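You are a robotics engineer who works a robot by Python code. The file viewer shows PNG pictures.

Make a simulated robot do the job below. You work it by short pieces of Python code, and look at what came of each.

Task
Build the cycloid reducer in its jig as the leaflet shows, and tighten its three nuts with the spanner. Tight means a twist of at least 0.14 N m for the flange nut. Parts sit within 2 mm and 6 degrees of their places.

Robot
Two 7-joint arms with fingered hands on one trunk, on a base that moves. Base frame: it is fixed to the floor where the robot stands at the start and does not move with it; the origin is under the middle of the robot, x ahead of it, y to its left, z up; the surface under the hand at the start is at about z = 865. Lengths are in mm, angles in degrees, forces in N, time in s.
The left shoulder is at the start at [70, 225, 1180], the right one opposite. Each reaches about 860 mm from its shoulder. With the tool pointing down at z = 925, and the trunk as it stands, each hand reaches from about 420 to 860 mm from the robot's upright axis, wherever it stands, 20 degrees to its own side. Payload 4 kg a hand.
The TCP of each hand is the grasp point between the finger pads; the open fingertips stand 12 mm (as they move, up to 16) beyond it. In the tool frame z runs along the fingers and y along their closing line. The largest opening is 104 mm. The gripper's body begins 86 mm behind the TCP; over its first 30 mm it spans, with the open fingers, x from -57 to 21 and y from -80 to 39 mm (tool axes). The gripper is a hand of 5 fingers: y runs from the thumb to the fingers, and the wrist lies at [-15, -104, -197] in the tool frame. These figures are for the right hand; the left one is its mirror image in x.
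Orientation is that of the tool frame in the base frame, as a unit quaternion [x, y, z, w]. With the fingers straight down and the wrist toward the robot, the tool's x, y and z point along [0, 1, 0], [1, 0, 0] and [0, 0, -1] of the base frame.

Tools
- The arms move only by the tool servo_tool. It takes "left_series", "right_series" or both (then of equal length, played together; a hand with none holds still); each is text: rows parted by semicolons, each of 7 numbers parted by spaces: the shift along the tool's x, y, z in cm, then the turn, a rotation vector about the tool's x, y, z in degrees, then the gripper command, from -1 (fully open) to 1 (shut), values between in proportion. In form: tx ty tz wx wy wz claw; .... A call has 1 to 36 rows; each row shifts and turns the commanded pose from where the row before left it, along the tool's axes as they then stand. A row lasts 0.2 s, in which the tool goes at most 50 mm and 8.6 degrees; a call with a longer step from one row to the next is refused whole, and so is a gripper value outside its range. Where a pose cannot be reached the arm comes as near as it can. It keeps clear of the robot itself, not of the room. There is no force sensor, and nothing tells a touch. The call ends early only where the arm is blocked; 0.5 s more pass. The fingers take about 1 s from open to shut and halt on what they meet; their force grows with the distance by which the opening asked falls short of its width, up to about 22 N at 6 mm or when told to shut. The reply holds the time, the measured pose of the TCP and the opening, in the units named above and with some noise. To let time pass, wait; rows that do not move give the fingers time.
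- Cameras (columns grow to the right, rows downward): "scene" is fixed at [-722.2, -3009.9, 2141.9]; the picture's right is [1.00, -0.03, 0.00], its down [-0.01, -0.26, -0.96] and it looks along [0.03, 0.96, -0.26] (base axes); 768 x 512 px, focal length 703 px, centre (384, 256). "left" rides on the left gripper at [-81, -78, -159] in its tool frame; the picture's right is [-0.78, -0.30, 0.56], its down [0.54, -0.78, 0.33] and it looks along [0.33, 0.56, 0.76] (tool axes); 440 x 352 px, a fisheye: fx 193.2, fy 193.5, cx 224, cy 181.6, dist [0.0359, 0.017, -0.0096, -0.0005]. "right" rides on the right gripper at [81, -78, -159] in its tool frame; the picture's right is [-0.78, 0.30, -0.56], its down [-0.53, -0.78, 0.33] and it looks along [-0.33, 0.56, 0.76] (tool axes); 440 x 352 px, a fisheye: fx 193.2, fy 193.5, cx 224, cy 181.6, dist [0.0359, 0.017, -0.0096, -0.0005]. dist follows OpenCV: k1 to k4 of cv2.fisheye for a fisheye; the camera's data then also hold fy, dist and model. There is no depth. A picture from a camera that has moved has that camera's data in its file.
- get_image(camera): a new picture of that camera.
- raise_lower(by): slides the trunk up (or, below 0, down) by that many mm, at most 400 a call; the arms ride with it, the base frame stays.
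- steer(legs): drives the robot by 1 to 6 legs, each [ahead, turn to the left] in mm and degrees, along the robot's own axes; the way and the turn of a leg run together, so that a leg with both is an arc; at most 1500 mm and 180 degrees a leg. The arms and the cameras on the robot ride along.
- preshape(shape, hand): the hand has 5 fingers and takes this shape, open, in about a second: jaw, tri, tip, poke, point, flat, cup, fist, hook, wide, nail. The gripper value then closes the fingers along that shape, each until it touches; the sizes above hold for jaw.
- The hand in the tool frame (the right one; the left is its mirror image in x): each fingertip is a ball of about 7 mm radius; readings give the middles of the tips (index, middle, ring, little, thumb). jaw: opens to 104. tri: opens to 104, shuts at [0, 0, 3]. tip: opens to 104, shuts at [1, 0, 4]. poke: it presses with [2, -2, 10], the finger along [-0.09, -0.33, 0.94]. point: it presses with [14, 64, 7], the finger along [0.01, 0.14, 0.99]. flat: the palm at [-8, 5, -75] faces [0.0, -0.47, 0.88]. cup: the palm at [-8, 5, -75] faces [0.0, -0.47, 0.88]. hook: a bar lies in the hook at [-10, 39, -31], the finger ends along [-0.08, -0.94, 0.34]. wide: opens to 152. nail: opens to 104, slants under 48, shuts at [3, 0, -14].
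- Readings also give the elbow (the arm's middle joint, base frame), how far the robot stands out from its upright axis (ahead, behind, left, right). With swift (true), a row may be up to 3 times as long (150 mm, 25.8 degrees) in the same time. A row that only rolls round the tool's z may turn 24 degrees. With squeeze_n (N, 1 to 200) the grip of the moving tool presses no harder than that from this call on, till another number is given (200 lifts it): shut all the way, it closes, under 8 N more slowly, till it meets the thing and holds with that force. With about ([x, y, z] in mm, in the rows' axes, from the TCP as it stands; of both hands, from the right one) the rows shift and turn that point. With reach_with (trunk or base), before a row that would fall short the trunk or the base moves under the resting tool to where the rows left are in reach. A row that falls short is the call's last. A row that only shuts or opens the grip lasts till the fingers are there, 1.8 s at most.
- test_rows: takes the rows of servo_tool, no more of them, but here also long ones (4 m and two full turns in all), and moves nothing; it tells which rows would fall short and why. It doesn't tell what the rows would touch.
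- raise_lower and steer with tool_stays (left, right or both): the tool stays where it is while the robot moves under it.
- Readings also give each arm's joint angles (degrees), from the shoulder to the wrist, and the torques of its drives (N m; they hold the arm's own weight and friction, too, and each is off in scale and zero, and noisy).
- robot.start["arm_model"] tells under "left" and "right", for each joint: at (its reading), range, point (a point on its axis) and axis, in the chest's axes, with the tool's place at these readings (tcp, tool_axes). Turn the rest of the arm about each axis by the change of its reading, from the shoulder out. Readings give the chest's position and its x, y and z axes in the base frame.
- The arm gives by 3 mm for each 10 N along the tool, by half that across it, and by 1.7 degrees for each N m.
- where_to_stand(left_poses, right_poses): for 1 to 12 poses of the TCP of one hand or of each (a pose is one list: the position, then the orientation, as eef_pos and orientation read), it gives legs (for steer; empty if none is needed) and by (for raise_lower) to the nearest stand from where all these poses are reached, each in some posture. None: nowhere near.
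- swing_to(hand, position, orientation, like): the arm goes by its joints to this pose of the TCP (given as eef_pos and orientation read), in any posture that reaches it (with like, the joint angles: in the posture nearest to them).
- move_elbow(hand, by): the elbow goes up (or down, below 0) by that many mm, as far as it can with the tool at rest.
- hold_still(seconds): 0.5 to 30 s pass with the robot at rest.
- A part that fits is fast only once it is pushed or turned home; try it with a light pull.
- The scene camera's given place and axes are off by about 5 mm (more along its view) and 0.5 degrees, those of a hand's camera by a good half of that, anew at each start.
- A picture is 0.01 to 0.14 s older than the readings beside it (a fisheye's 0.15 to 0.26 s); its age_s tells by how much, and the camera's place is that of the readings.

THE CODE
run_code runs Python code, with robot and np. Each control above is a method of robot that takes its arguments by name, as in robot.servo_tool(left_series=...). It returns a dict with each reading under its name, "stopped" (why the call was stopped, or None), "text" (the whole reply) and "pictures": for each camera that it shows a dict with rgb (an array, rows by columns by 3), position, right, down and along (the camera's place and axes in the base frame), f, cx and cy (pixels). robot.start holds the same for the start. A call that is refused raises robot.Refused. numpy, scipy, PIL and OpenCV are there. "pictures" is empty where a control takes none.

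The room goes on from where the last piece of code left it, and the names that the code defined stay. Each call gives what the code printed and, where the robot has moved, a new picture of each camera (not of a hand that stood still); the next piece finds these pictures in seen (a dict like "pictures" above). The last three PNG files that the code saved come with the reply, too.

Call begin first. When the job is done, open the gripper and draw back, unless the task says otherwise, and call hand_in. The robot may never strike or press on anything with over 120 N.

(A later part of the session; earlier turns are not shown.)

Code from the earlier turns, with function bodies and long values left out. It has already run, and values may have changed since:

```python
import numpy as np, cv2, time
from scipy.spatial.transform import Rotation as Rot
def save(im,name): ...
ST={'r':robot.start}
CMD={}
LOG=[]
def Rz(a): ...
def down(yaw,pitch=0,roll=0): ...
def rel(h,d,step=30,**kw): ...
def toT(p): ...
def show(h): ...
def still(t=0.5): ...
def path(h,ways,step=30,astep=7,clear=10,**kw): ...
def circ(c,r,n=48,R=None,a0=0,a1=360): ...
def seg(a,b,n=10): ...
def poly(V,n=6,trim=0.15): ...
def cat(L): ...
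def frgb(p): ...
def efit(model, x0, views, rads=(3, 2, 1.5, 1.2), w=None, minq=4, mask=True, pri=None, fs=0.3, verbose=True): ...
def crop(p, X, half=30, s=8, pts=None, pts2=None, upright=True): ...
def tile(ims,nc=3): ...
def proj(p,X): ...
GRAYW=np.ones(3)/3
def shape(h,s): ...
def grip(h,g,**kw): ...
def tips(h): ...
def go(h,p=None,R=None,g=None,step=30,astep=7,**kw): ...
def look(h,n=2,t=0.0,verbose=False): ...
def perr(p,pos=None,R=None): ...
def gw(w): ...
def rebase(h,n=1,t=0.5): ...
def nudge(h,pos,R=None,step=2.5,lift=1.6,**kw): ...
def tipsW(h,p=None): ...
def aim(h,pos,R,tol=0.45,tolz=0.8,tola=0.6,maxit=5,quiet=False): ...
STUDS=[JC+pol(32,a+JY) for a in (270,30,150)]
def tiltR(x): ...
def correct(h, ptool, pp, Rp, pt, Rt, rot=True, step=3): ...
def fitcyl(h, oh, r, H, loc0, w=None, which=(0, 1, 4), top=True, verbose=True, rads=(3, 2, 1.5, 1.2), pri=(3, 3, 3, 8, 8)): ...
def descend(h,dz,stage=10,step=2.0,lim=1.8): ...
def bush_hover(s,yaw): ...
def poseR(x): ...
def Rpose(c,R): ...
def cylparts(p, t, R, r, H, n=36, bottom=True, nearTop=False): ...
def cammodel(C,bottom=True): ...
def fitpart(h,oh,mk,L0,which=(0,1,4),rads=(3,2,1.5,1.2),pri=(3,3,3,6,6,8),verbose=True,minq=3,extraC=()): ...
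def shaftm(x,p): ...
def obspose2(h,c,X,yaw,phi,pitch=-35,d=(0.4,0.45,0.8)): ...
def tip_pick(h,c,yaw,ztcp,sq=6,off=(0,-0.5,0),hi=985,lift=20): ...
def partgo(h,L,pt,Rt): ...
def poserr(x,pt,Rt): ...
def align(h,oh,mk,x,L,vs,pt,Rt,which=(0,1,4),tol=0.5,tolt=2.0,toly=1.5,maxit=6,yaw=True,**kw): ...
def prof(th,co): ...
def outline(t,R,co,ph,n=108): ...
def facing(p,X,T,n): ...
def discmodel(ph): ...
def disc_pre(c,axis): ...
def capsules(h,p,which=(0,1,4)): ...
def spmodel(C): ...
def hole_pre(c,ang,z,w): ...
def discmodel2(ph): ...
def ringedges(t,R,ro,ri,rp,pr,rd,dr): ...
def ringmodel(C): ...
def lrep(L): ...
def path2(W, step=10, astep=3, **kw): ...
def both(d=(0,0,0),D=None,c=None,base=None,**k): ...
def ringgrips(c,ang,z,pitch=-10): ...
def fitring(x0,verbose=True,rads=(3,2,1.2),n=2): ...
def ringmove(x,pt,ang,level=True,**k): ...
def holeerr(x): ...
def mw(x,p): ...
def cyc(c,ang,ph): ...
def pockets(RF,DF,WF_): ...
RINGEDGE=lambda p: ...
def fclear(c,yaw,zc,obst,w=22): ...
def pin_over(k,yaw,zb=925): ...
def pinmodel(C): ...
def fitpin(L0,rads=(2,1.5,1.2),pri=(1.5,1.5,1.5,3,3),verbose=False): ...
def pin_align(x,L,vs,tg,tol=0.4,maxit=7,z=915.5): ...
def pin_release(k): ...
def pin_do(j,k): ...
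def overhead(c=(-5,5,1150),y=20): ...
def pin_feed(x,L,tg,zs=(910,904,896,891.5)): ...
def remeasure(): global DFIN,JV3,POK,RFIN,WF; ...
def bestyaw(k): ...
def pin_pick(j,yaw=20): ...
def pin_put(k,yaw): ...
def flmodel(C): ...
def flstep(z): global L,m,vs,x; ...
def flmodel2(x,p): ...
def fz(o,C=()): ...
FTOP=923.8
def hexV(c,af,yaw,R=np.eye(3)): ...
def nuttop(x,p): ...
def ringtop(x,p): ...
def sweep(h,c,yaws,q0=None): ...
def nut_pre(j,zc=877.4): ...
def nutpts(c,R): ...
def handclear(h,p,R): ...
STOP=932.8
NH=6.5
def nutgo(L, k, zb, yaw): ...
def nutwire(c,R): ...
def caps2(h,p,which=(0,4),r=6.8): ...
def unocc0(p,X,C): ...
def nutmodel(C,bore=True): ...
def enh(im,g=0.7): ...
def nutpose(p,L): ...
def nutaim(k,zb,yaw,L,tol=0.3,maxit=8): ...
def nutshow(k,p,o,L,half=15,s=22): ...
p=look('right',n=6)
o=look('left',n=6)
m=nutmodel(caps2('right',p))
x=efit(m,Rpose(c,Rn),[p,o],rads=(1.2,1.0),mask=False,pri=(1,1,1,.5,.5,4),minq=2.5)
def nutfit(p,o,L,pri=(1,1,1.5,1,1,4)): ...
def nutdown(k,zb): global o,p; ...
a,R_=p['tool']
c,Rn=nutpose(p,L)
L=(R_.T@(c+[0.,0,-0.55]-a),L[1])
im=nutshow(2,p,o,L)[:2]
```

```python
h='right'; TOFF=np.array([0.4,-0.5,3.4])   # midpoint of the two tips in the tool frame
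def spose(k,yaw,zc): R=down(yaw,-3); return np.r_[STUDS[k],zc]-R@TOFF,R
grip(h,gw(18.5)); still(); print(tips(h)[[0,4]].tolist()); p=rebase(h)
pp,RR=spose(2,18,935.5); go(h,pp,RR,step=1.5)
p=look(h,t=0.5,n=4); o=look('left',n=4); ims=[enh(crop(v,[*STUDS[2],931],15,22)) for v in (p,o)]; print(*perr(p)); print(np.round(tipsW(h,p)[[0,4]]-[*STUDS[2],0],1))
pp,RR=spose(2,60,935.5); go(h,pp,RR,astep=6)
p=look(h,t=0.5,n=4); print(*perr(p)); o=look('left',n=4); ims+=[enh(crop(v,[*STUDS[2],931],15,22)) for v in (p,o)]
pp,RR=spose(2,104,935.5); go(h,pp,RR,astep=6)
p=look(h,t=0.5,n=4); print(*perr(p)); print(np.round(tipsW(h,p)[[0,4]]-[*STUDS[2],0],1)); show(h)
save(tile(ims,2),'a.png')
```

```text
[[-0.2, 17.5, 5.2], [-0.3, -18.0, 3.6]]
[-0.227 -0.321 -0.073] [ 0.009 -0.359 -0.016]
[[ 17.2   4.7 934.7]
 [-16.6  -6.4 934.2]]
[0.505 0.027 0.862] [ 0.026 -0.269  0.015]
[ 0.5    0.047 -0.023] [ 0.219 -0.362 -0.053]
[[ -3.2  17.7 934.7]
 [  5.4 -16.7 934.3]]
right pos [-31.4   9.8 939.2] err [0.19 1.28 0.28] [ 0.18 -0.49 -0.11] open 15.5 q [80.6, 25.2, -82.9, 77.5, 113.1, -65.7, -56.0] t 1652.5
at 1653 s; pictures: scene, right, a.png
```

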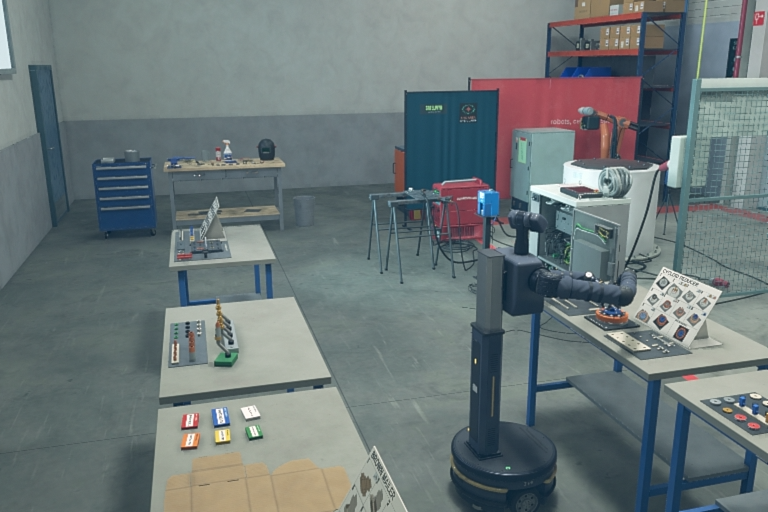

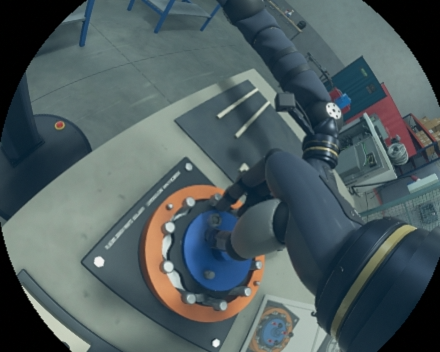

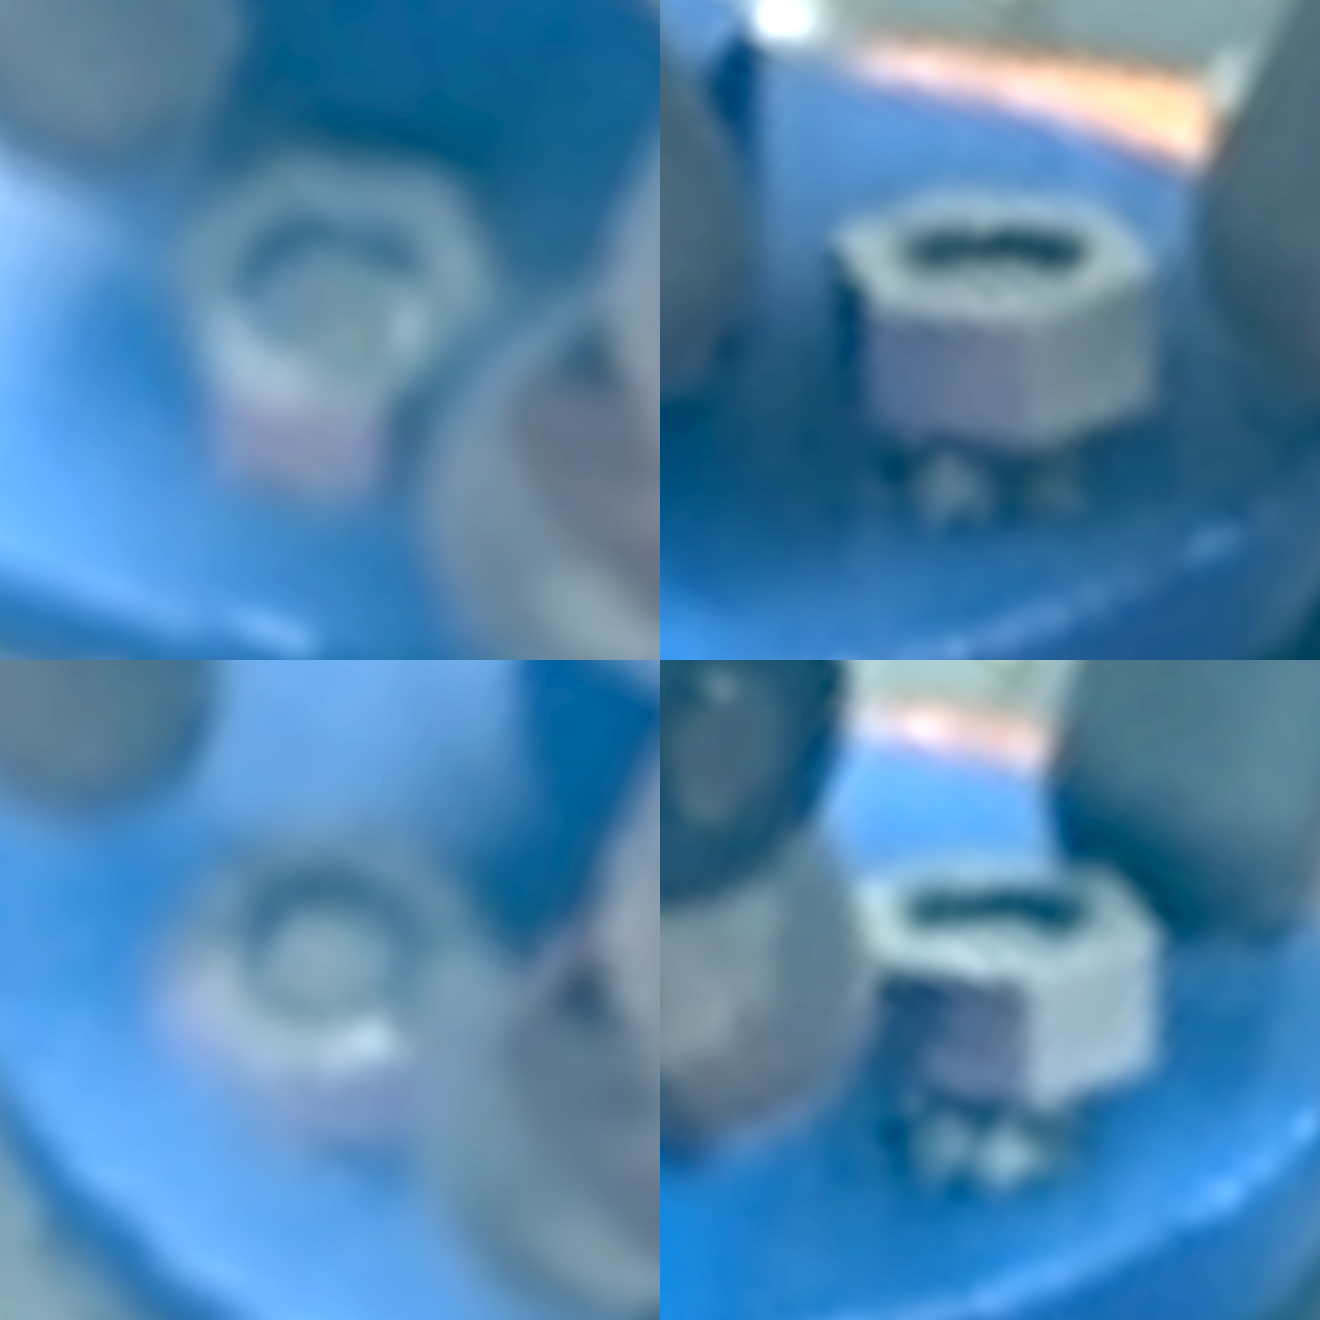

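```python
NS={}
def nutstate(k,views,z0,yaw0=None,C=(),bore=False):
    m0=nutmodel(C,bore); best=None
    for y0 in ([yaw0] if yaw0 is not None else (0,15,30,45)):
        mm=lambda x,p:m0(np.array([x[2],x[3],x[0],0,0,x[1]]),p)
        x=efit(mm,[z0,y0,*STUDS[k]],views,rads=(1.5,1.2,1.0),mask=False,pri=(1.5,15,.15,.15),minq=2.5,verbose=False)
        sc=sum(np.sum(np.minimum(e[3][e[2]],25)) for e in efit.E)*np.mean(np.exp(-(efit.r/0.4)**2))
        if best is None or sc>best[0]: best=(sc,x,np.mean(abs(efit.r)<0.5))
    return best[1][0],best[1][1]%60,best[2],best[1]
def stroke(k,y0,y1,zc,dz=-0.4,h='right',oh='left',sq=5,op=18.5,back=True,astep=7):
    p=rebase(h); pp,RR=spose(k,y0,zc); e,a=perr(p,pp,RR)
    if np.linalg.norm(e)>0.9 or np.linalg.norm(a)>1.0:
        nudge(h,pp,RR if np.linalg.norm(a)>0.7 else None); p=look(h,n=1,t=0.5); e,a=perr(p,pp,RR)
    grip(h,1,squeeze_n=sq); T0=tips(h)[[0,4]]
    pp,RR=spose(k,y1,zc+dz); go(h,pp,RR,astep=astep); T1=tips(h)[[0,4]]; tq=ST['r'][h+'_joint torques']
    grip(h,gw(op)); p=look(h,n=3,t=0.5); o=look(oh,n=3); e1,_=perr(p,pp,RR)
    z,yw,q,xx=nutstate(k,[p,o],NS.get(k,934.5)-0.2,None,caps2(h,p)); NS[k]=z
    print('stroke e0',np.round(e,1),'e1',np.round(e1,1),'span %.1f %.1f'%(T0[0,1]-T0[1,1],T1[0,1]-T1[1,1]),'dx %.1f'%(T1[0,0]-T1[1,0]),'| nut top %.2f yaw %.0f q %.2f'%(z,yw,q))
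    ims=[enh(crop(v,[*STUDS[k],930],15,11)) for v in (p,o)]
    if back: CMD[h]=p['tool']; pp,RR=spose(k,y0,zc); go(h,pp,RR,astep=8.4)
    return ims
print(nutstate(2,[LOG[-3],LOG[-2]],934.5,None,caps2('right',LOG[-3])))
ims=[]
for i in range(2): ims+=stroke(2,104,16,934.0,dz=-0.6)
save(tile(ims,4),'a.png')
```

```text
(np.float64(934.736139916908), np.float64(52.210884033083346), np.float64(0.686046511627907), array([934.736,  -7.789, -32.141,   8.108]))
stroke e0 [ 0.6 -0.   0.2] e1 [-0.2 -0.9  1.1] span 24.7 23.4 dx -0.3 | nut top 934.38 yaw 50 q 0.72
stroke e0 [-0.5 -0.4 -1.1] e1 [ 0.2 -1.5  0.6] span 25.7 23.8 dx -0.2 | nut top 934.41 yaw 59 q 0.73
at 1685 s; pictures: scene, a.png
```

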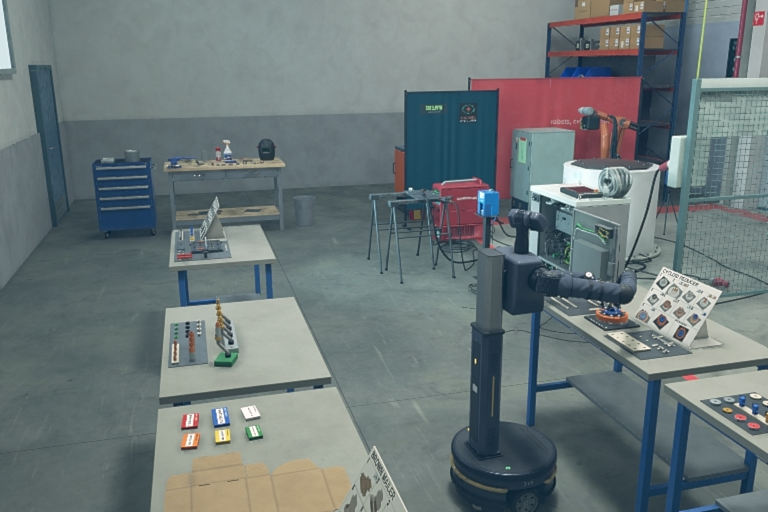

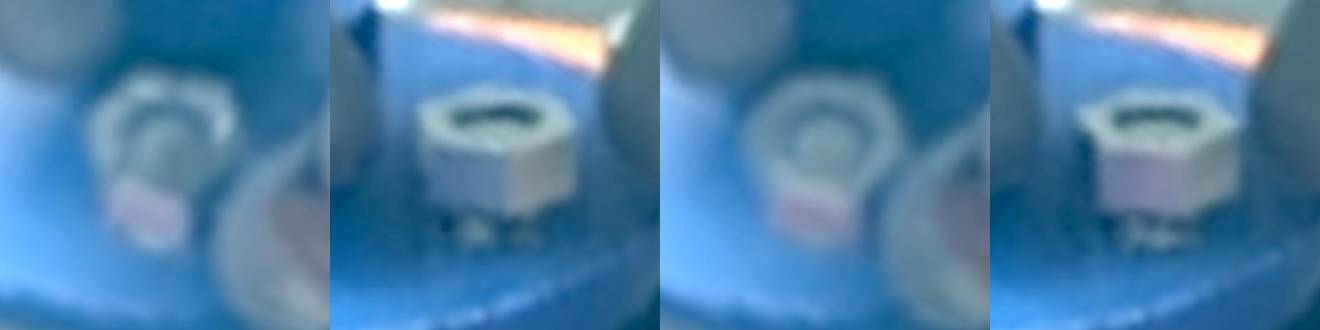

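```python
ims=[]
for i in range(6): ims+=stroke(2,107,12,933.9,dz=-0.7,op=17)
save(tile(ims,4),'a.png')
```

```text
stroke e0 [0.7 0.1 0.6] e1 [-0.8 -0.2  0.3] span 24.3 15.0 dx 2.1 | nut top 934.20 yaw 3 q 0.74
stroke e0 [ 0.7 -0.3 -0.8] e1 [ 0.7 -0.9 -0.1] span 23.9 23.6 dx 0.5 | nut top 933.60 yaw 42 q 0.67
stroke e0 [-0.2  0.2  0.1] e1 [-0.1 -0.2 -0.5] span 26.1 26.3 dx 0.1 | nut top 933.70 yaw 59 q 0.88
stroke e0 [ 1.6 -0.4 -0.7] e1 [ 0.1  0.1 -0.2] span 25.7 24.4 dx 0.8 | nut top 933.06 yaw 48 q 0.73
stroke e0 [ 0.5 -0.2 -0.5] e1 [-0.4  0.2  0.4] span 25.5 23.1 dx 1.4 | nut top 932.94 yaw 45 q 0.74
stroke e0 [ 0.7 -1.2 -0. ] e1 [-1.1 -0.   1.3] span 24.0 12.0 dx 3.3 | nut top 933.34 yaw 5 q 0.72
at 1777 s; pictures: scene, right, a.png
```

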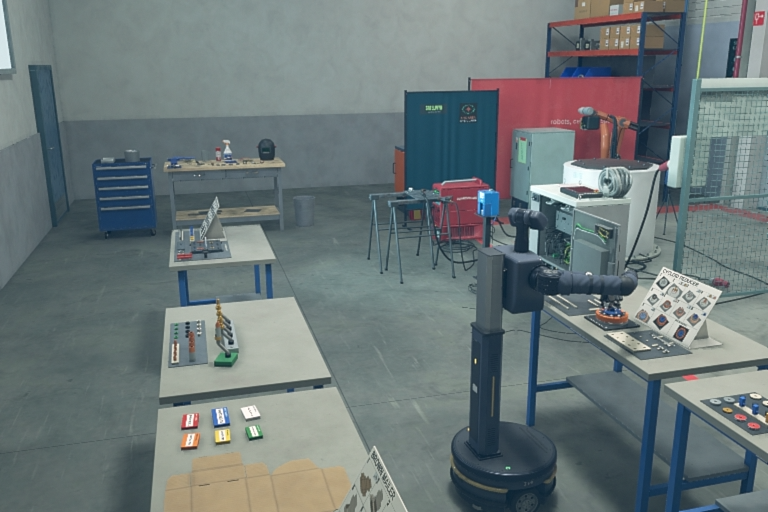

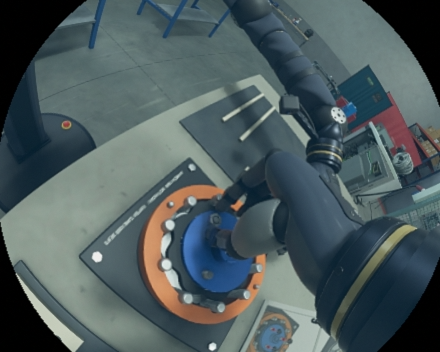

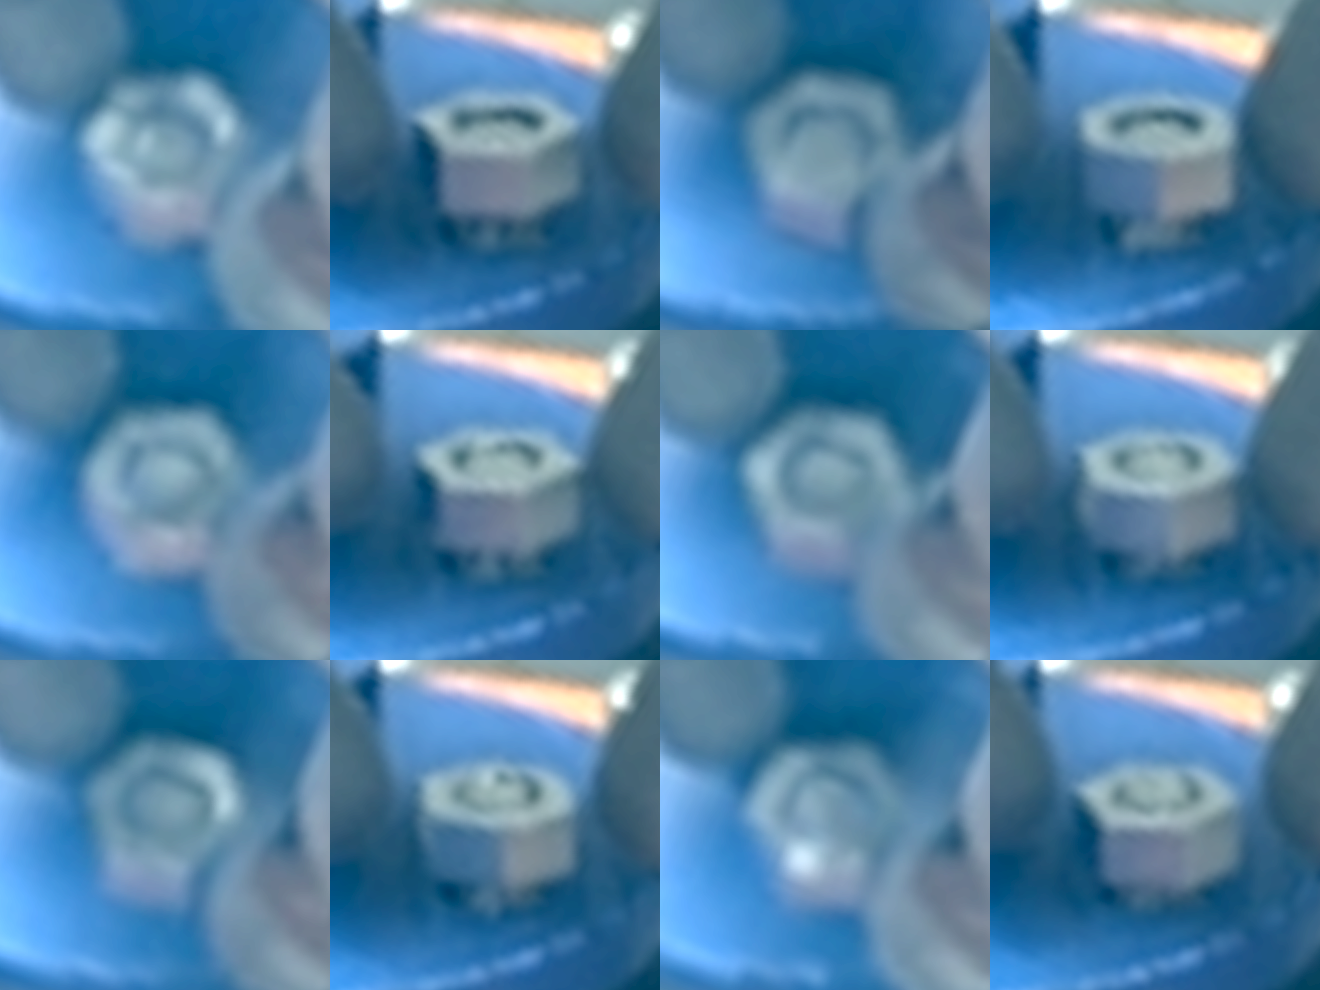

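```python
def stroke(k,y0,y1,zc,dz=-0.4,h='right',oh='left',sq=5,op=17,cl=8,back=True,astep=7):
    pp,RR=spose(k,y0,zc)
    for i in range(4):
        p=rebase(h); e,a=perr(p,pp,RR)
        if (np.hypot(e[0],e[1])<0.9 and -0.9<e[2]<0.4 and np.linalg.norm(a)<1.0) or i==3: break
        nudge(h,pp,RR if np.linalg.norm(a)>0.7 else None)
    grip(h,gw(cl),squeeze_n=sq); T0=tips(h)[[0,4]]
    pp,RR=spose(k,y1,zc+dz); go(h,pp,RR,astep=astep); T1=tips(h)[[0,4]]; tq=ST['r'][h+'_joint torques']
    grip(h,gw(op)); p=look(h,n=3,t=0.5); o=look(oh,n=3); e1,_=perr(p,pp,RR)
    z,yw,q,xx=nutstate(k,[p,o],NS.get(k,934.5)-0.2,None,caps2(h,p)); NS[k]=z
    print('stroke e0',np.round(e,1),'e1',np.round(e1,1),'span %.1f %.1f'%(T0[0,1]-T0[1,1],T1[0,1]-T1[1,1]),'dx %.1f'%(T1[0,0]-T1[1,0]),'| nut top %.2f yaw %.0f q %.2f'%(z,yw,q))
    ims=[enh(crop(v,[*STUDS[k],930],15,11)) for v in (p,o)]
    if back: CMD[h]=p['tool']; pp,RR=spose(k,y0,zc+0.6); go(h,pp,RR,astep=8.4)
    return ims
ims=[]
for i in range(4): ims+=stroke(2,107,12,933.2,dz=-0.3)
save(tile(ims,4),'a.png')
```

```text
stroke e0 [ 0.3 -0.4  0.2] e1 [-1.4  1.6  1.1] span 25.9 21.0 dx 0.2 | nut top 932.68 yaw 42 q 0.82
stroke e0 [ 0.5 -0.6 -0.7] e1 [-0.3  2.1  0.3] span 26.5 22.7 dx -0.1 | nut top 932.48 yaw 42 q 0.77
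stroke e0 [ 0.3  0.1 -0.2] e1 [-0.  -1.3 -0.1] span 26.9 24.0 dx 0.1 | nut top 932.64 yaw 47 q 0.80
stroke e0 [ 0.4 -0.3 -0.3] e1 [ 0.2  0.2 -0.7] span 25.3 23.1 dx -0.3 | nut top 932.03 yaw 49 q 0.64
at 1840 s; pictures: scene, a.png
```

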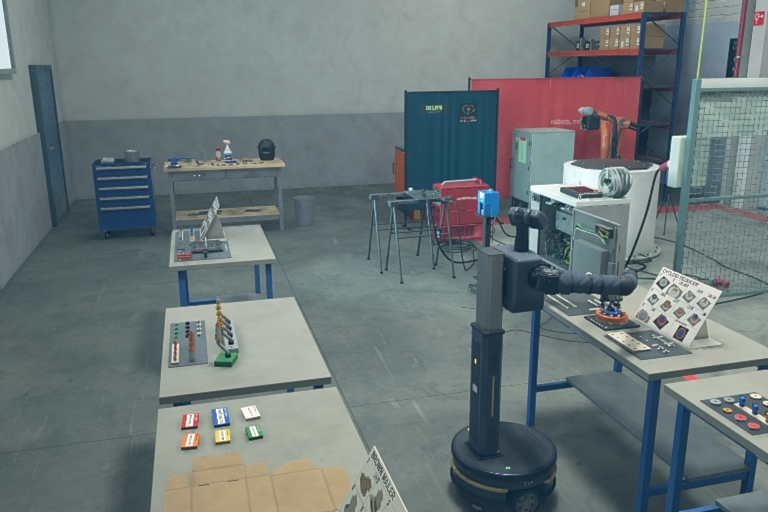

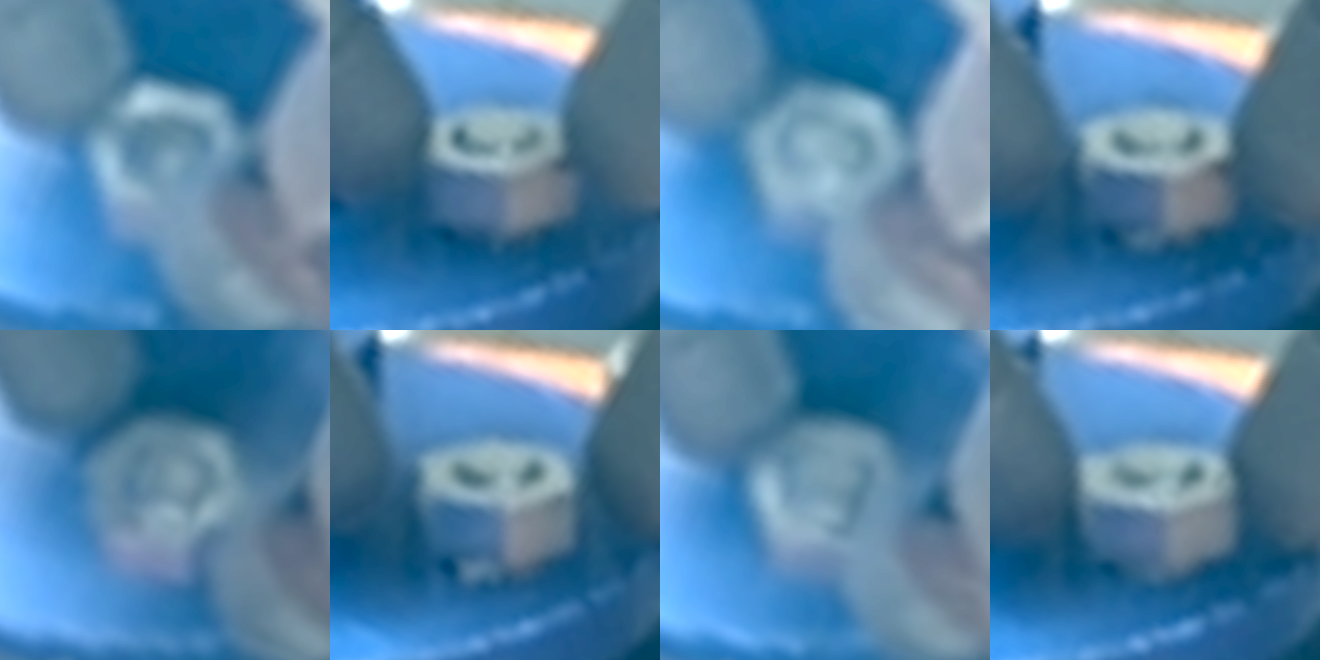

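```python
print(tips(h)[[0,4]].tolist(),ST['r']['right_opening'])
def span(h): T=tips(h); return T[0,1]-T[4,1]
def stroke(k,y0,y1,zc,dz=-0.2,h='right',oh='left',sq=5,op=18,cl=8,back=True,astep=7,up_=2.0):
    pp,RR=spose(k,y0,zc)
    for i in range(4):
        p=rebase(h); e,a=perr(p,pp,RR)
        if (np.hypot(e[0],e[1])<0.9 and -0.6<e[2]<0.5 and np.linalg.norm(a)<1.0) or i==3: break
        nudge(h,pp,RR if np.linalg.norm(a)>0.7 else None)
    grip(h,gw(cl),squeeze_n=sq); s0=span(h)
    pp,RR=spose(k,y1,zc+dz); go(h,pp,RR,astep=astep); s1=span(h); still(); pc=look(h,n=1); e1,_=perr(pc,pp,RR); oc=look(oh,n=2); s1b=span(h)
    grip(h,gw(op)); s2=span(h); rel(h,[0,0,up_]); p=look(h,n=3,t=0.5); o=look(oh,n=3); s3=span(h)
    z,yw,q,xx=nutstate(k,[p,o],NS.get(k,934.5)-0.2,None,caps2(h,p)); NS[k]=z
    print('stroke e0',np.round(e,1),'e1',np.round(e1,1),'span %.1f %.1f %.1f %.1f %.1f'%(s0,s1,s1b,s2,s3),'| nut top %.2f yaw %.0f q %.2f'%(z,yw,q))
    ims=[enh(crop(v,[*STUDS[k],930],20,8.25)) for v in (oc,o)]
    if s3<30.5: grip(h,gw(op+5)); still(); grip(h,gw(op)); print('  reopened',span(h))
    if back: CMD[h]=p['tool']; pp,RR=spose(k,y0,zc+up_); go(h,pp,RR,astep=8.4)
    return ims
ims=[]
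for i in range(4): ims+=stroke(2,106,14,933.3)
save(tile(ims,4),'a.png')
```

```text
[[0.7, 13.1, 4.2], [1.6, -15.3, 1.7]] 15.5
stroke e0 [ 0.6  0.2 -0.5] e1 [-1.6 -0.1  3.3] span 24.5 12.7 12.7 33.0 32.0 | nut top 932.21 yaw 13 q 0.77
stroke e0 [ 0.5 -0.4 -0.3] e1 [0. 0. 4.] span 24.0 12.6 15.5 32.4 32.4 | nut top 932.20 yaw 50 q 0.71
stroke e0 [-0.1 -0.1 -0.3] e1 [-2.1  2.6  2.8] span 23.3 12.7 12.7 33.3 32.4 | nut top 931.85 yaw 57 q 0.83
stroke e0 [-0.1  0.5 -0.1] e1 [ 0.2 -0.2  3.1] span 23.0 12.0 12.5 34.6 32.9 | nut top 931.85 yaw 48 q 0.65
at 1915 s; pictures: scene, a.png
```

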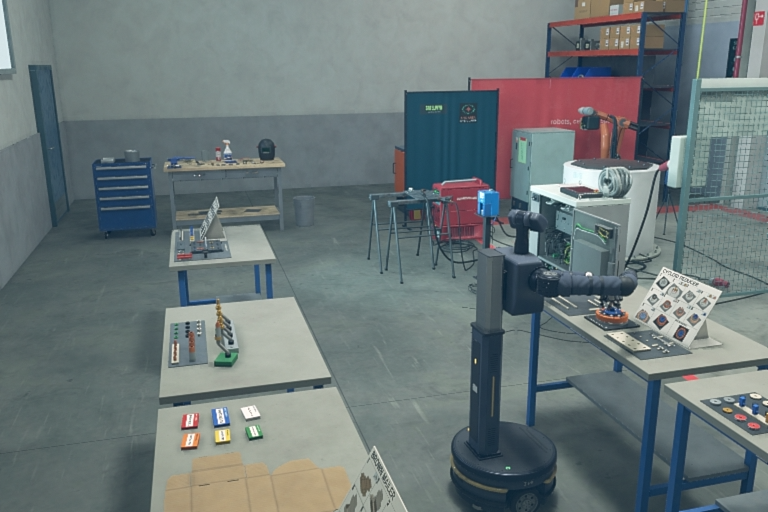

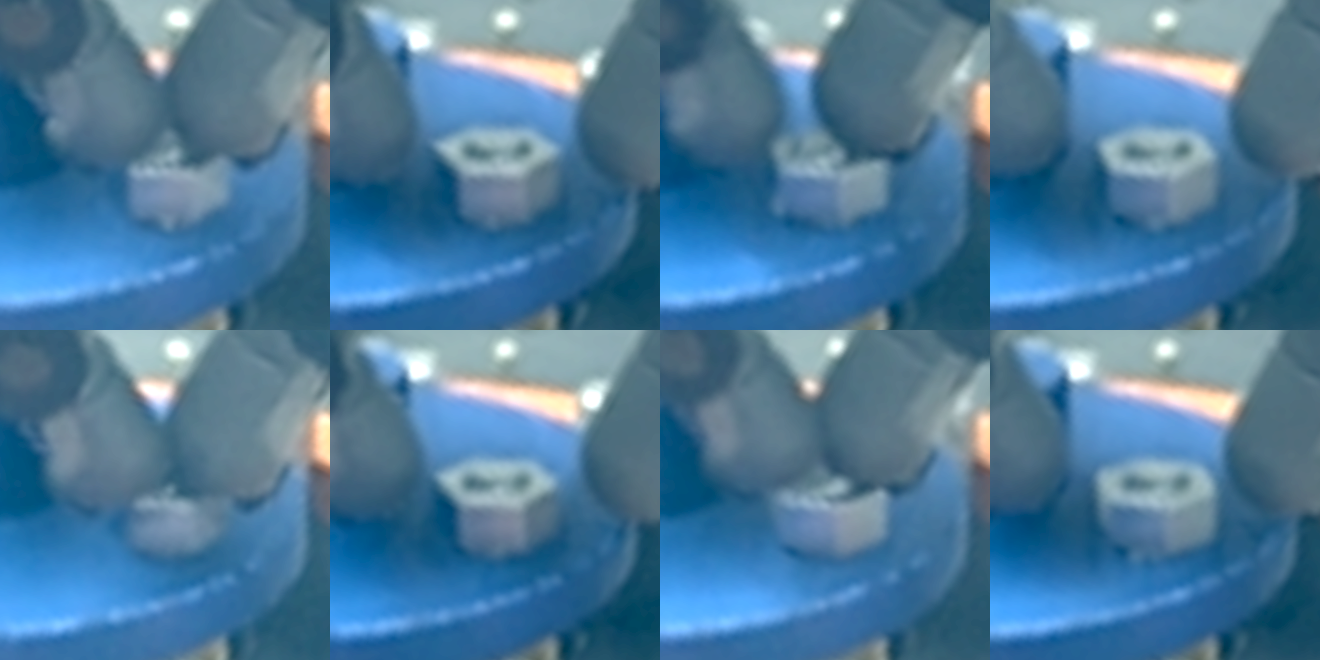

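```python
ims=[]
for i in range(2): ims+=stroke(2,106,14,933.0,sq=2)
save(tile(ims,4),'a.png')
```

```text
stroke e0 [ 0.6  0.3 -0.3] e1 [-1.3  0.7  0.6] span 25.9 24.7 24.7 32.8 32.8 | nut top 931.72 yaw 4 q 0.86
stroke e0 [0.1 0.  0.2] e1 [-1.7  1.4  2.6] span 24.2 19.2 19.0 33.2 33.2 | nut top 931.67 yaw 37 q 0.77
at 1953 s; pictures: scene, right, a.png
```

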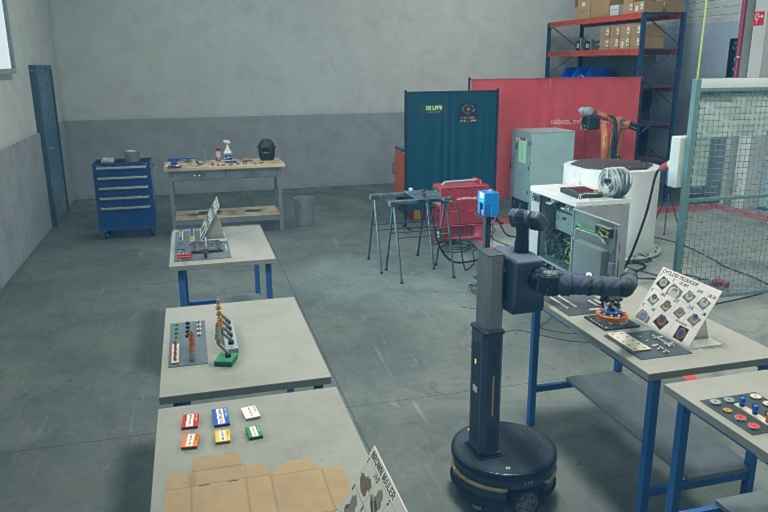

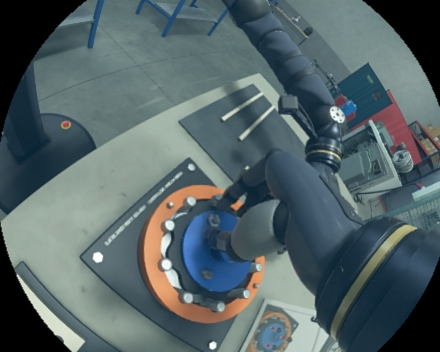

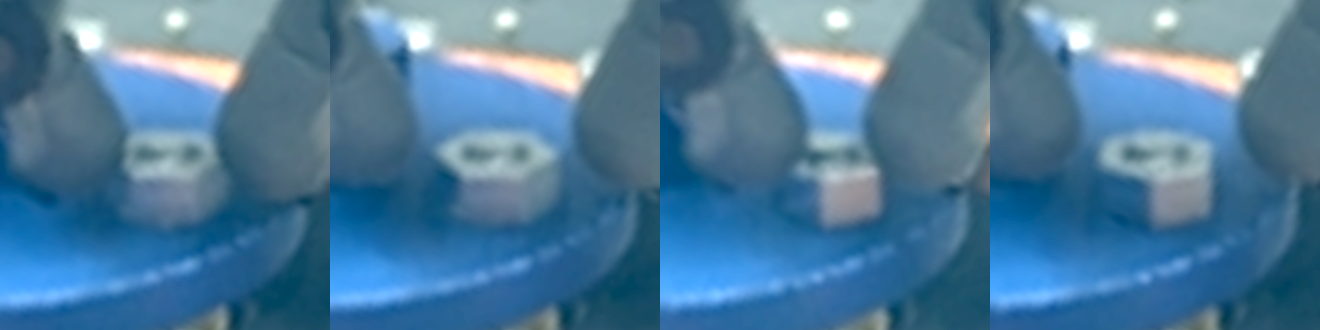

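```python
pp,RR=spose(2,20,990); path(h,[(CMD[h][0]+[0,0,20],None,None,6),(pp,RR)])
shape(h,'nail'); ims=[]
for w in (40,22,12):
    grip(h,gw(w),squeeze_n=5); still(); 
    if w==40: go(h,pp-[0,0,35],step=8); still()
    p=look(h,n=2); o=look('left',n=4); print(w,ST['r']['right_opening'],tips(h).tolist())
    a,R_=p['tool']; pts=np.array([[0,y,z] for y in range(-40,41,10) for z in (-30,-20,-10,0)])@R_.T+a
    ims.append(crop(o,a+[0,0,20],50,6.5,pts,tipsW(h,p)))
ims.append(crop(p,a+[0,0,15],50,6.5,None,tipsW(h,p)))
save(tile(ims,2),'a.png')
```

```text
40 41.2 [[0.8, 25.9, -13.9], [-9.0, -3.3, -46.9], [-25.1, -6.6, -55.8], [-35.8, -8.3, -61.9], [0.9, -27.6, -14.6]]
22 22.4 [[3.3, 18.3, -14.1], [-8.9, -3.8, -47.5], [-24.5, -6.0, -54.9], [-37.3, -7.7, -61.7], [3.1, -19.2, -15.6]]
12 11.7 [[4.2, 12.7, -12.3], [-8.9, -3.8, -47.5], [-24.5, -6.0, -54.9], [-36.0, -7.9, -61.3], [3.1, -14.1, -14.8]]
at 1973 s; pictures: scene, right, a.png
```

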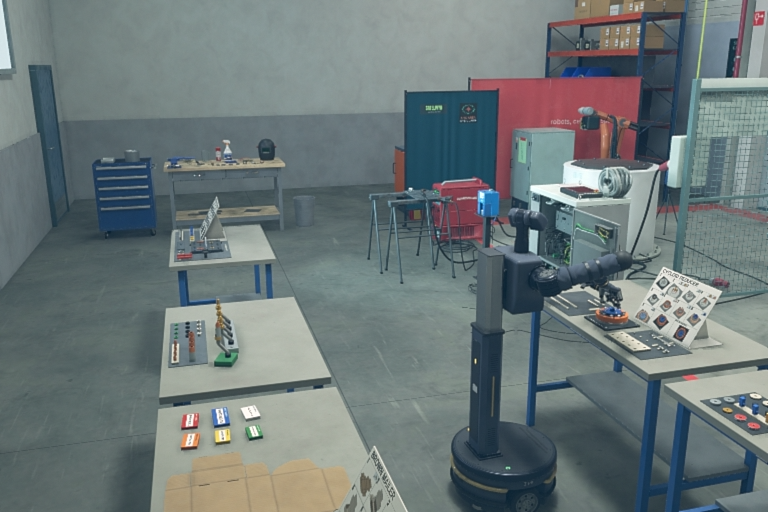

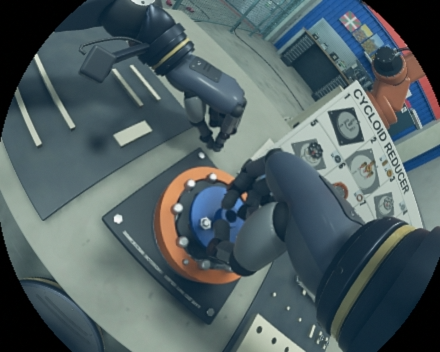

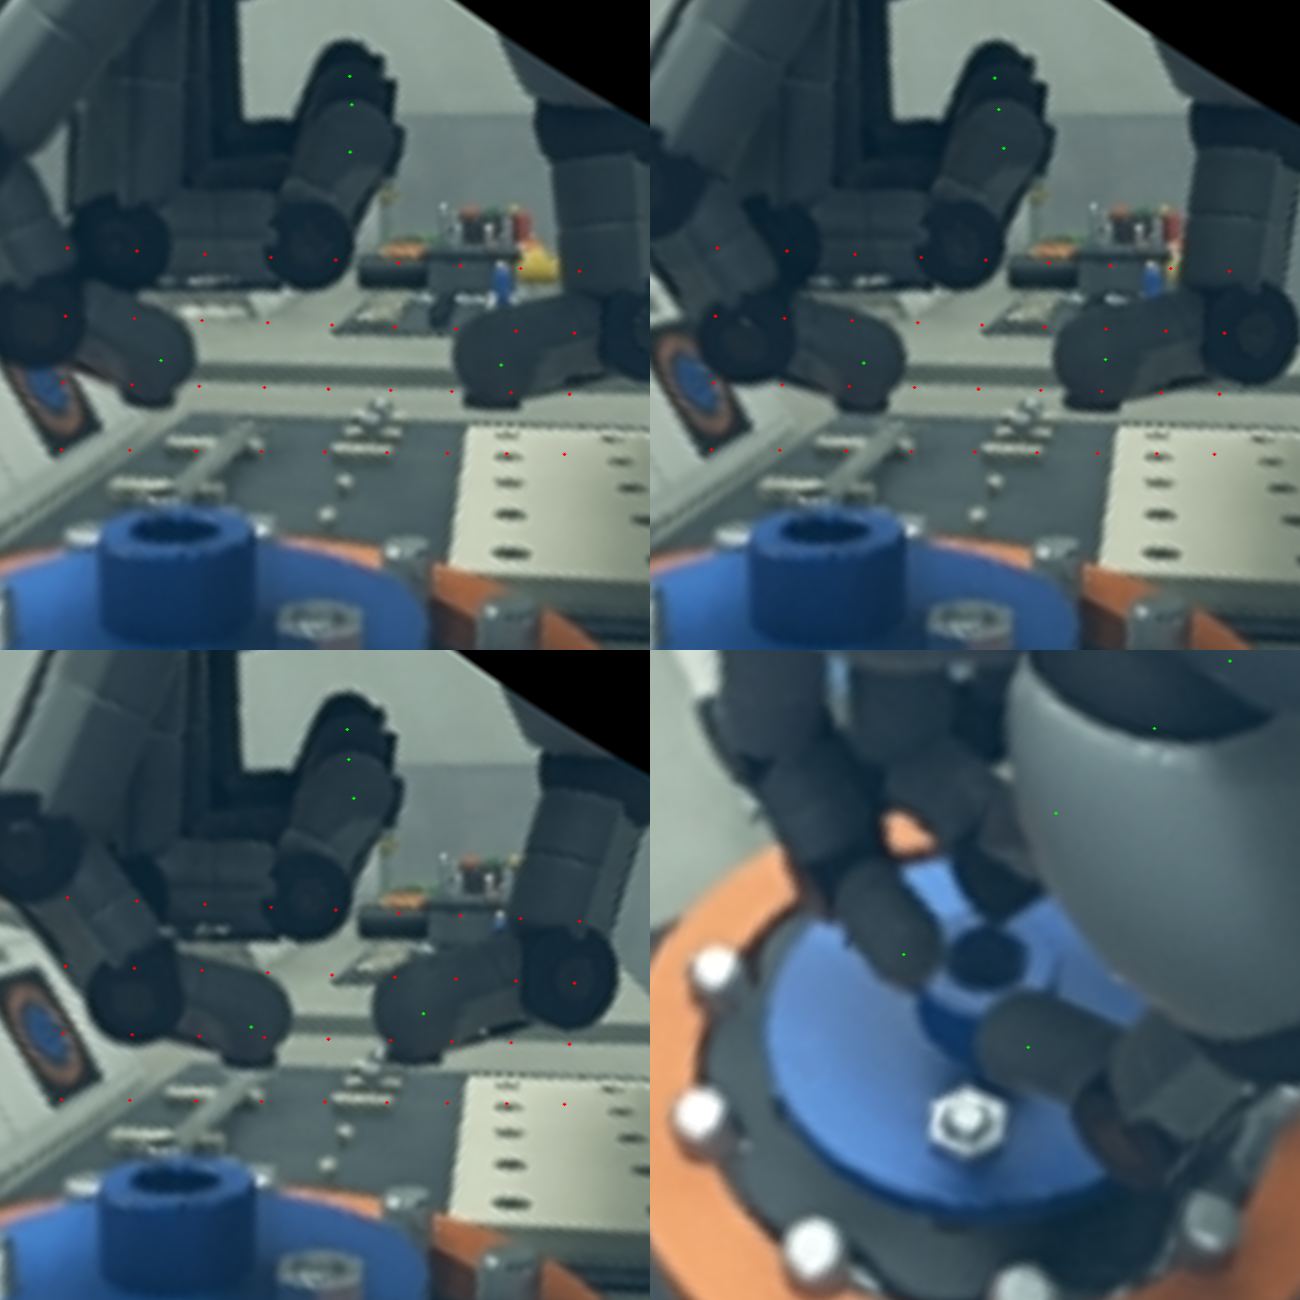

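```python
TOFF=np.array([3.3,-0.6,-14.2])
def caps2(h,p,which=(0,4),r=6.8):
    a,R=p['tool']; T=np.array(p['r'][h+'_fingertips']); C=[]
    for k in which:
        t=T[k]; sg=-1 if k==4 else 1
        if t[2]<-8: m=t+np.array([0,sg*19,-5.]); e=m+np.array([0,sg*8,-28.])
        else: m=t+np.array([0,sg*10,-16.]); e=m+np.array([0,sg*8,-28.])
        C+=[(a+R@t,a+R@m,r+(0.8 if k==4 else 0)),(a+R@(t*0.15+m*0.85),a+R@e,10.)]
    return C
grip(h,gw(19)); pp,RR=spose(2,102,952); go(h,pp,RR); aim(h,pp,RR,tol=1,tolz=1.2,maxit=2)
pp,RR=spose(2,102,935); go(h,pp,RR,step=3)
ims=[]
for i in range(2): ims+=stroke(2,102,18,931.6,sq=3,op=19)
save(tile(ims,4),'a.png')
```

```text
aim right 0 [-0.21 -0.17  0.57] [ 0.21  0.05 -0.15]
stroke e0 [ 0.5 -0.2 -0. ] e1 [-0.6  0.  -0.6] span 26.3 24.2 24.8 34.5 34.5 | nut top 931.89 yaw 50 q 0.70
stroke e0 [-0.  -1.1  0.1] e1 [ 0.1 -1.   2.1] span 25.8 23.9 23.9 35.2 34.2 | nut top 930.74 yaw 54 q 0.72
at 2020 s; pictures: scene, right, a.png
```

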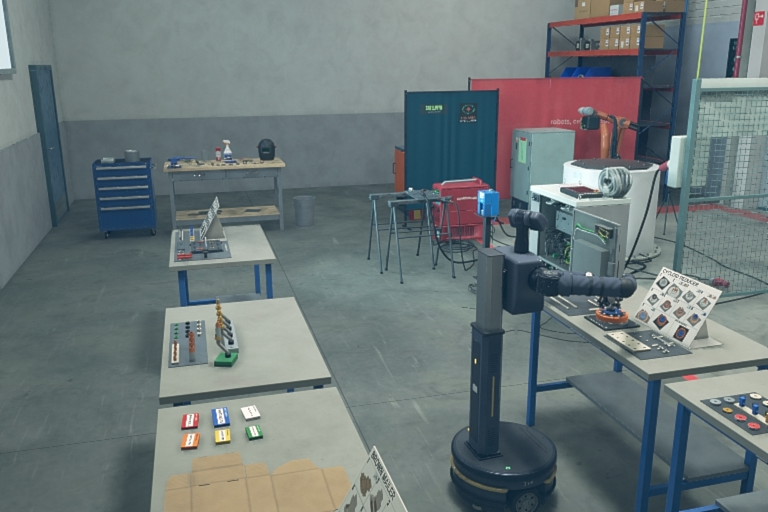

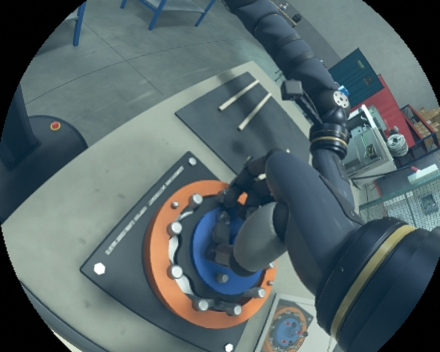

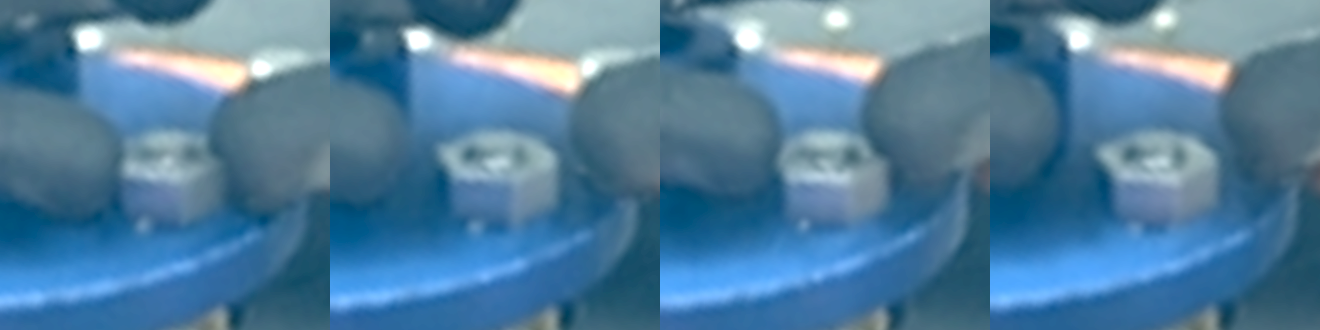

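```python
def nutmodel2(x,p):
    # x: z, yaw, X, Y, af ; signed edges for a side view against the blue flange
    R=Rz(x[1]); t=np.array([x[2],x[3],x[0]]); n=np.array([0,0,1.])
    Xt,Tt=poly(hexV(t-0.2*n,12.85,0,R),5,0.12); Xb,Tb=poly(hexV(t-(NH-0.25)*n,12.85,0,R),5,0.12); ft=facing(p,Xt,Tt,n)
    L=[(Xt,Tt),(Xb,Tb)]; U=[np.ones(30,bool),ft]; W=[np.where(ft[:,None],GRAYW,np.array([.7,.3,-.3])),np.tile([.9,0,-.4],(30,1))]
    V=hexV(t,12.85,0,R); f6=ft[2::5]
    for k in range(6):
        L.append(seg(V[k]-1.2*n,V[k]-5.3*n,4)); U.append(np.full(4,f6[k]|f6[k-1])); W.append(np.zeros((4,3)))
    X,T=cat(L); return X,T,np.vstack(W),np.concatenate(U)
def nutscore(k,o,z,yaw,dx=0,dy=0):
    X,T,W,U=nutmodel2([z,yaw,STUDS[k][0]+dx,STUDS[k][1]+dy],o); X,T,W=X[U],T[U],W[U]
    u=proj(o,X); t=proj(o,X+0.05*T)-u; t/=np.linalg.norm(t,axis=1,keepdims=True); n=np.stack([-t[:,1],t[:,0]],1)
    f=lambda m:cv2.remap(frgb(o),m[None,:,0].astype(np.float32),m[None,:,1].astype(np.float32),cv2.INTER_CUBIC)[0]
    d=f(u+0.6*n)-f(u-0.6*n); G=np.where(abs(W).sum(1)==0,np.linalg.norm(d,axis=1)/1.73,-np.sum(d*W,1)); return np.mean(np.sign(G)*np.sqrt(abs(G)))
def nutz(k,o,zs=np.arange(929,935.6,0.15),ys=np.arange(0,60,3)):
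    S=np.array([[nutscore(k,o,z,y) for y in ys] for z in zs]); i,j=np.unravel_index(S.argmax(),S.shape)
    from scipy.optimize import minimize
    r=minimize(lambda v:-nutscore(k,o,v[0],v[1]*10,v[2],v[3])+0.5*(v[2]**2+v[3]**2),[zs[i],ys[j]/10,0,0],method='Nelder-Mead',options=dict(initial_simplex=np.array([zs[i],ys[j]/10,0,0])+np.vstack([np.zeros(4),0.2*np.eye(4)]),xatol=0.02,fatol=0.002))
    return r.x[0],(r.x[1]*10)%60,-r.fun
obs=[q_ for q_ in LOG[915:] if q_['cam']=='left' and q_['r']['right_fingertips'][0][1]-q_['r']['right_fingertips'][4][1]>28 and toT(q_['r']['right_eef_pos'])[2]<945]
for q_ in obs: print(q_['id'],np.round(nutz(2,q_),2),end='; ')
sel=[obs[i] for i in np.linspace(0,len(obs)-1,6).astype(int)]; ims=[]
for q_ in sel:
    z,y,_=nutz(2,q_); r=nutmodel2([z,y,*STUDS[2]],q_); ims.append(crop(q_,[*STUDS[2],929],12,18,r[0][r[3]],circ([*STUDS[2],FTOP],7,12,a0=30,a1=170)[0]))
save(tile(ims,3),'a.png')
```

```text
921 [934.92  52.37   3.82]; 923 [934.85  49.14   2.99]; 928 [934.74  46.46   3.73]; 932 [934.59  57.78   3.9 ]; 936 [934.43   2.23   3.93]; 940 [934.19  42.98   3.76]; 943 [933.67   1.48   3.79]; 947 [933.45  44.02   3.8 ]; 951 [933.22  44.12   3.68]; 955 [933.09  58.65   3.81]; 963 [932.43  36.64   3.97]; 969 [932.16  45.06   3.67]; 973 [931.99  45.79   3.91]; 980 [932.11   5.5    3.72]; 986 [931.88  47.76   3.94]; 993 [931.88   6.11   3.87]; 1000 [931.6   45.89   3.81]; 1007 [931.69   8.28   3.71]; 1013 [931.43  36.44   3.95]; 1027 [931.28  52.64   3.38]; 1035 [931.19   1.89   3.52];
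at 2020 s; pictures: a.png
```

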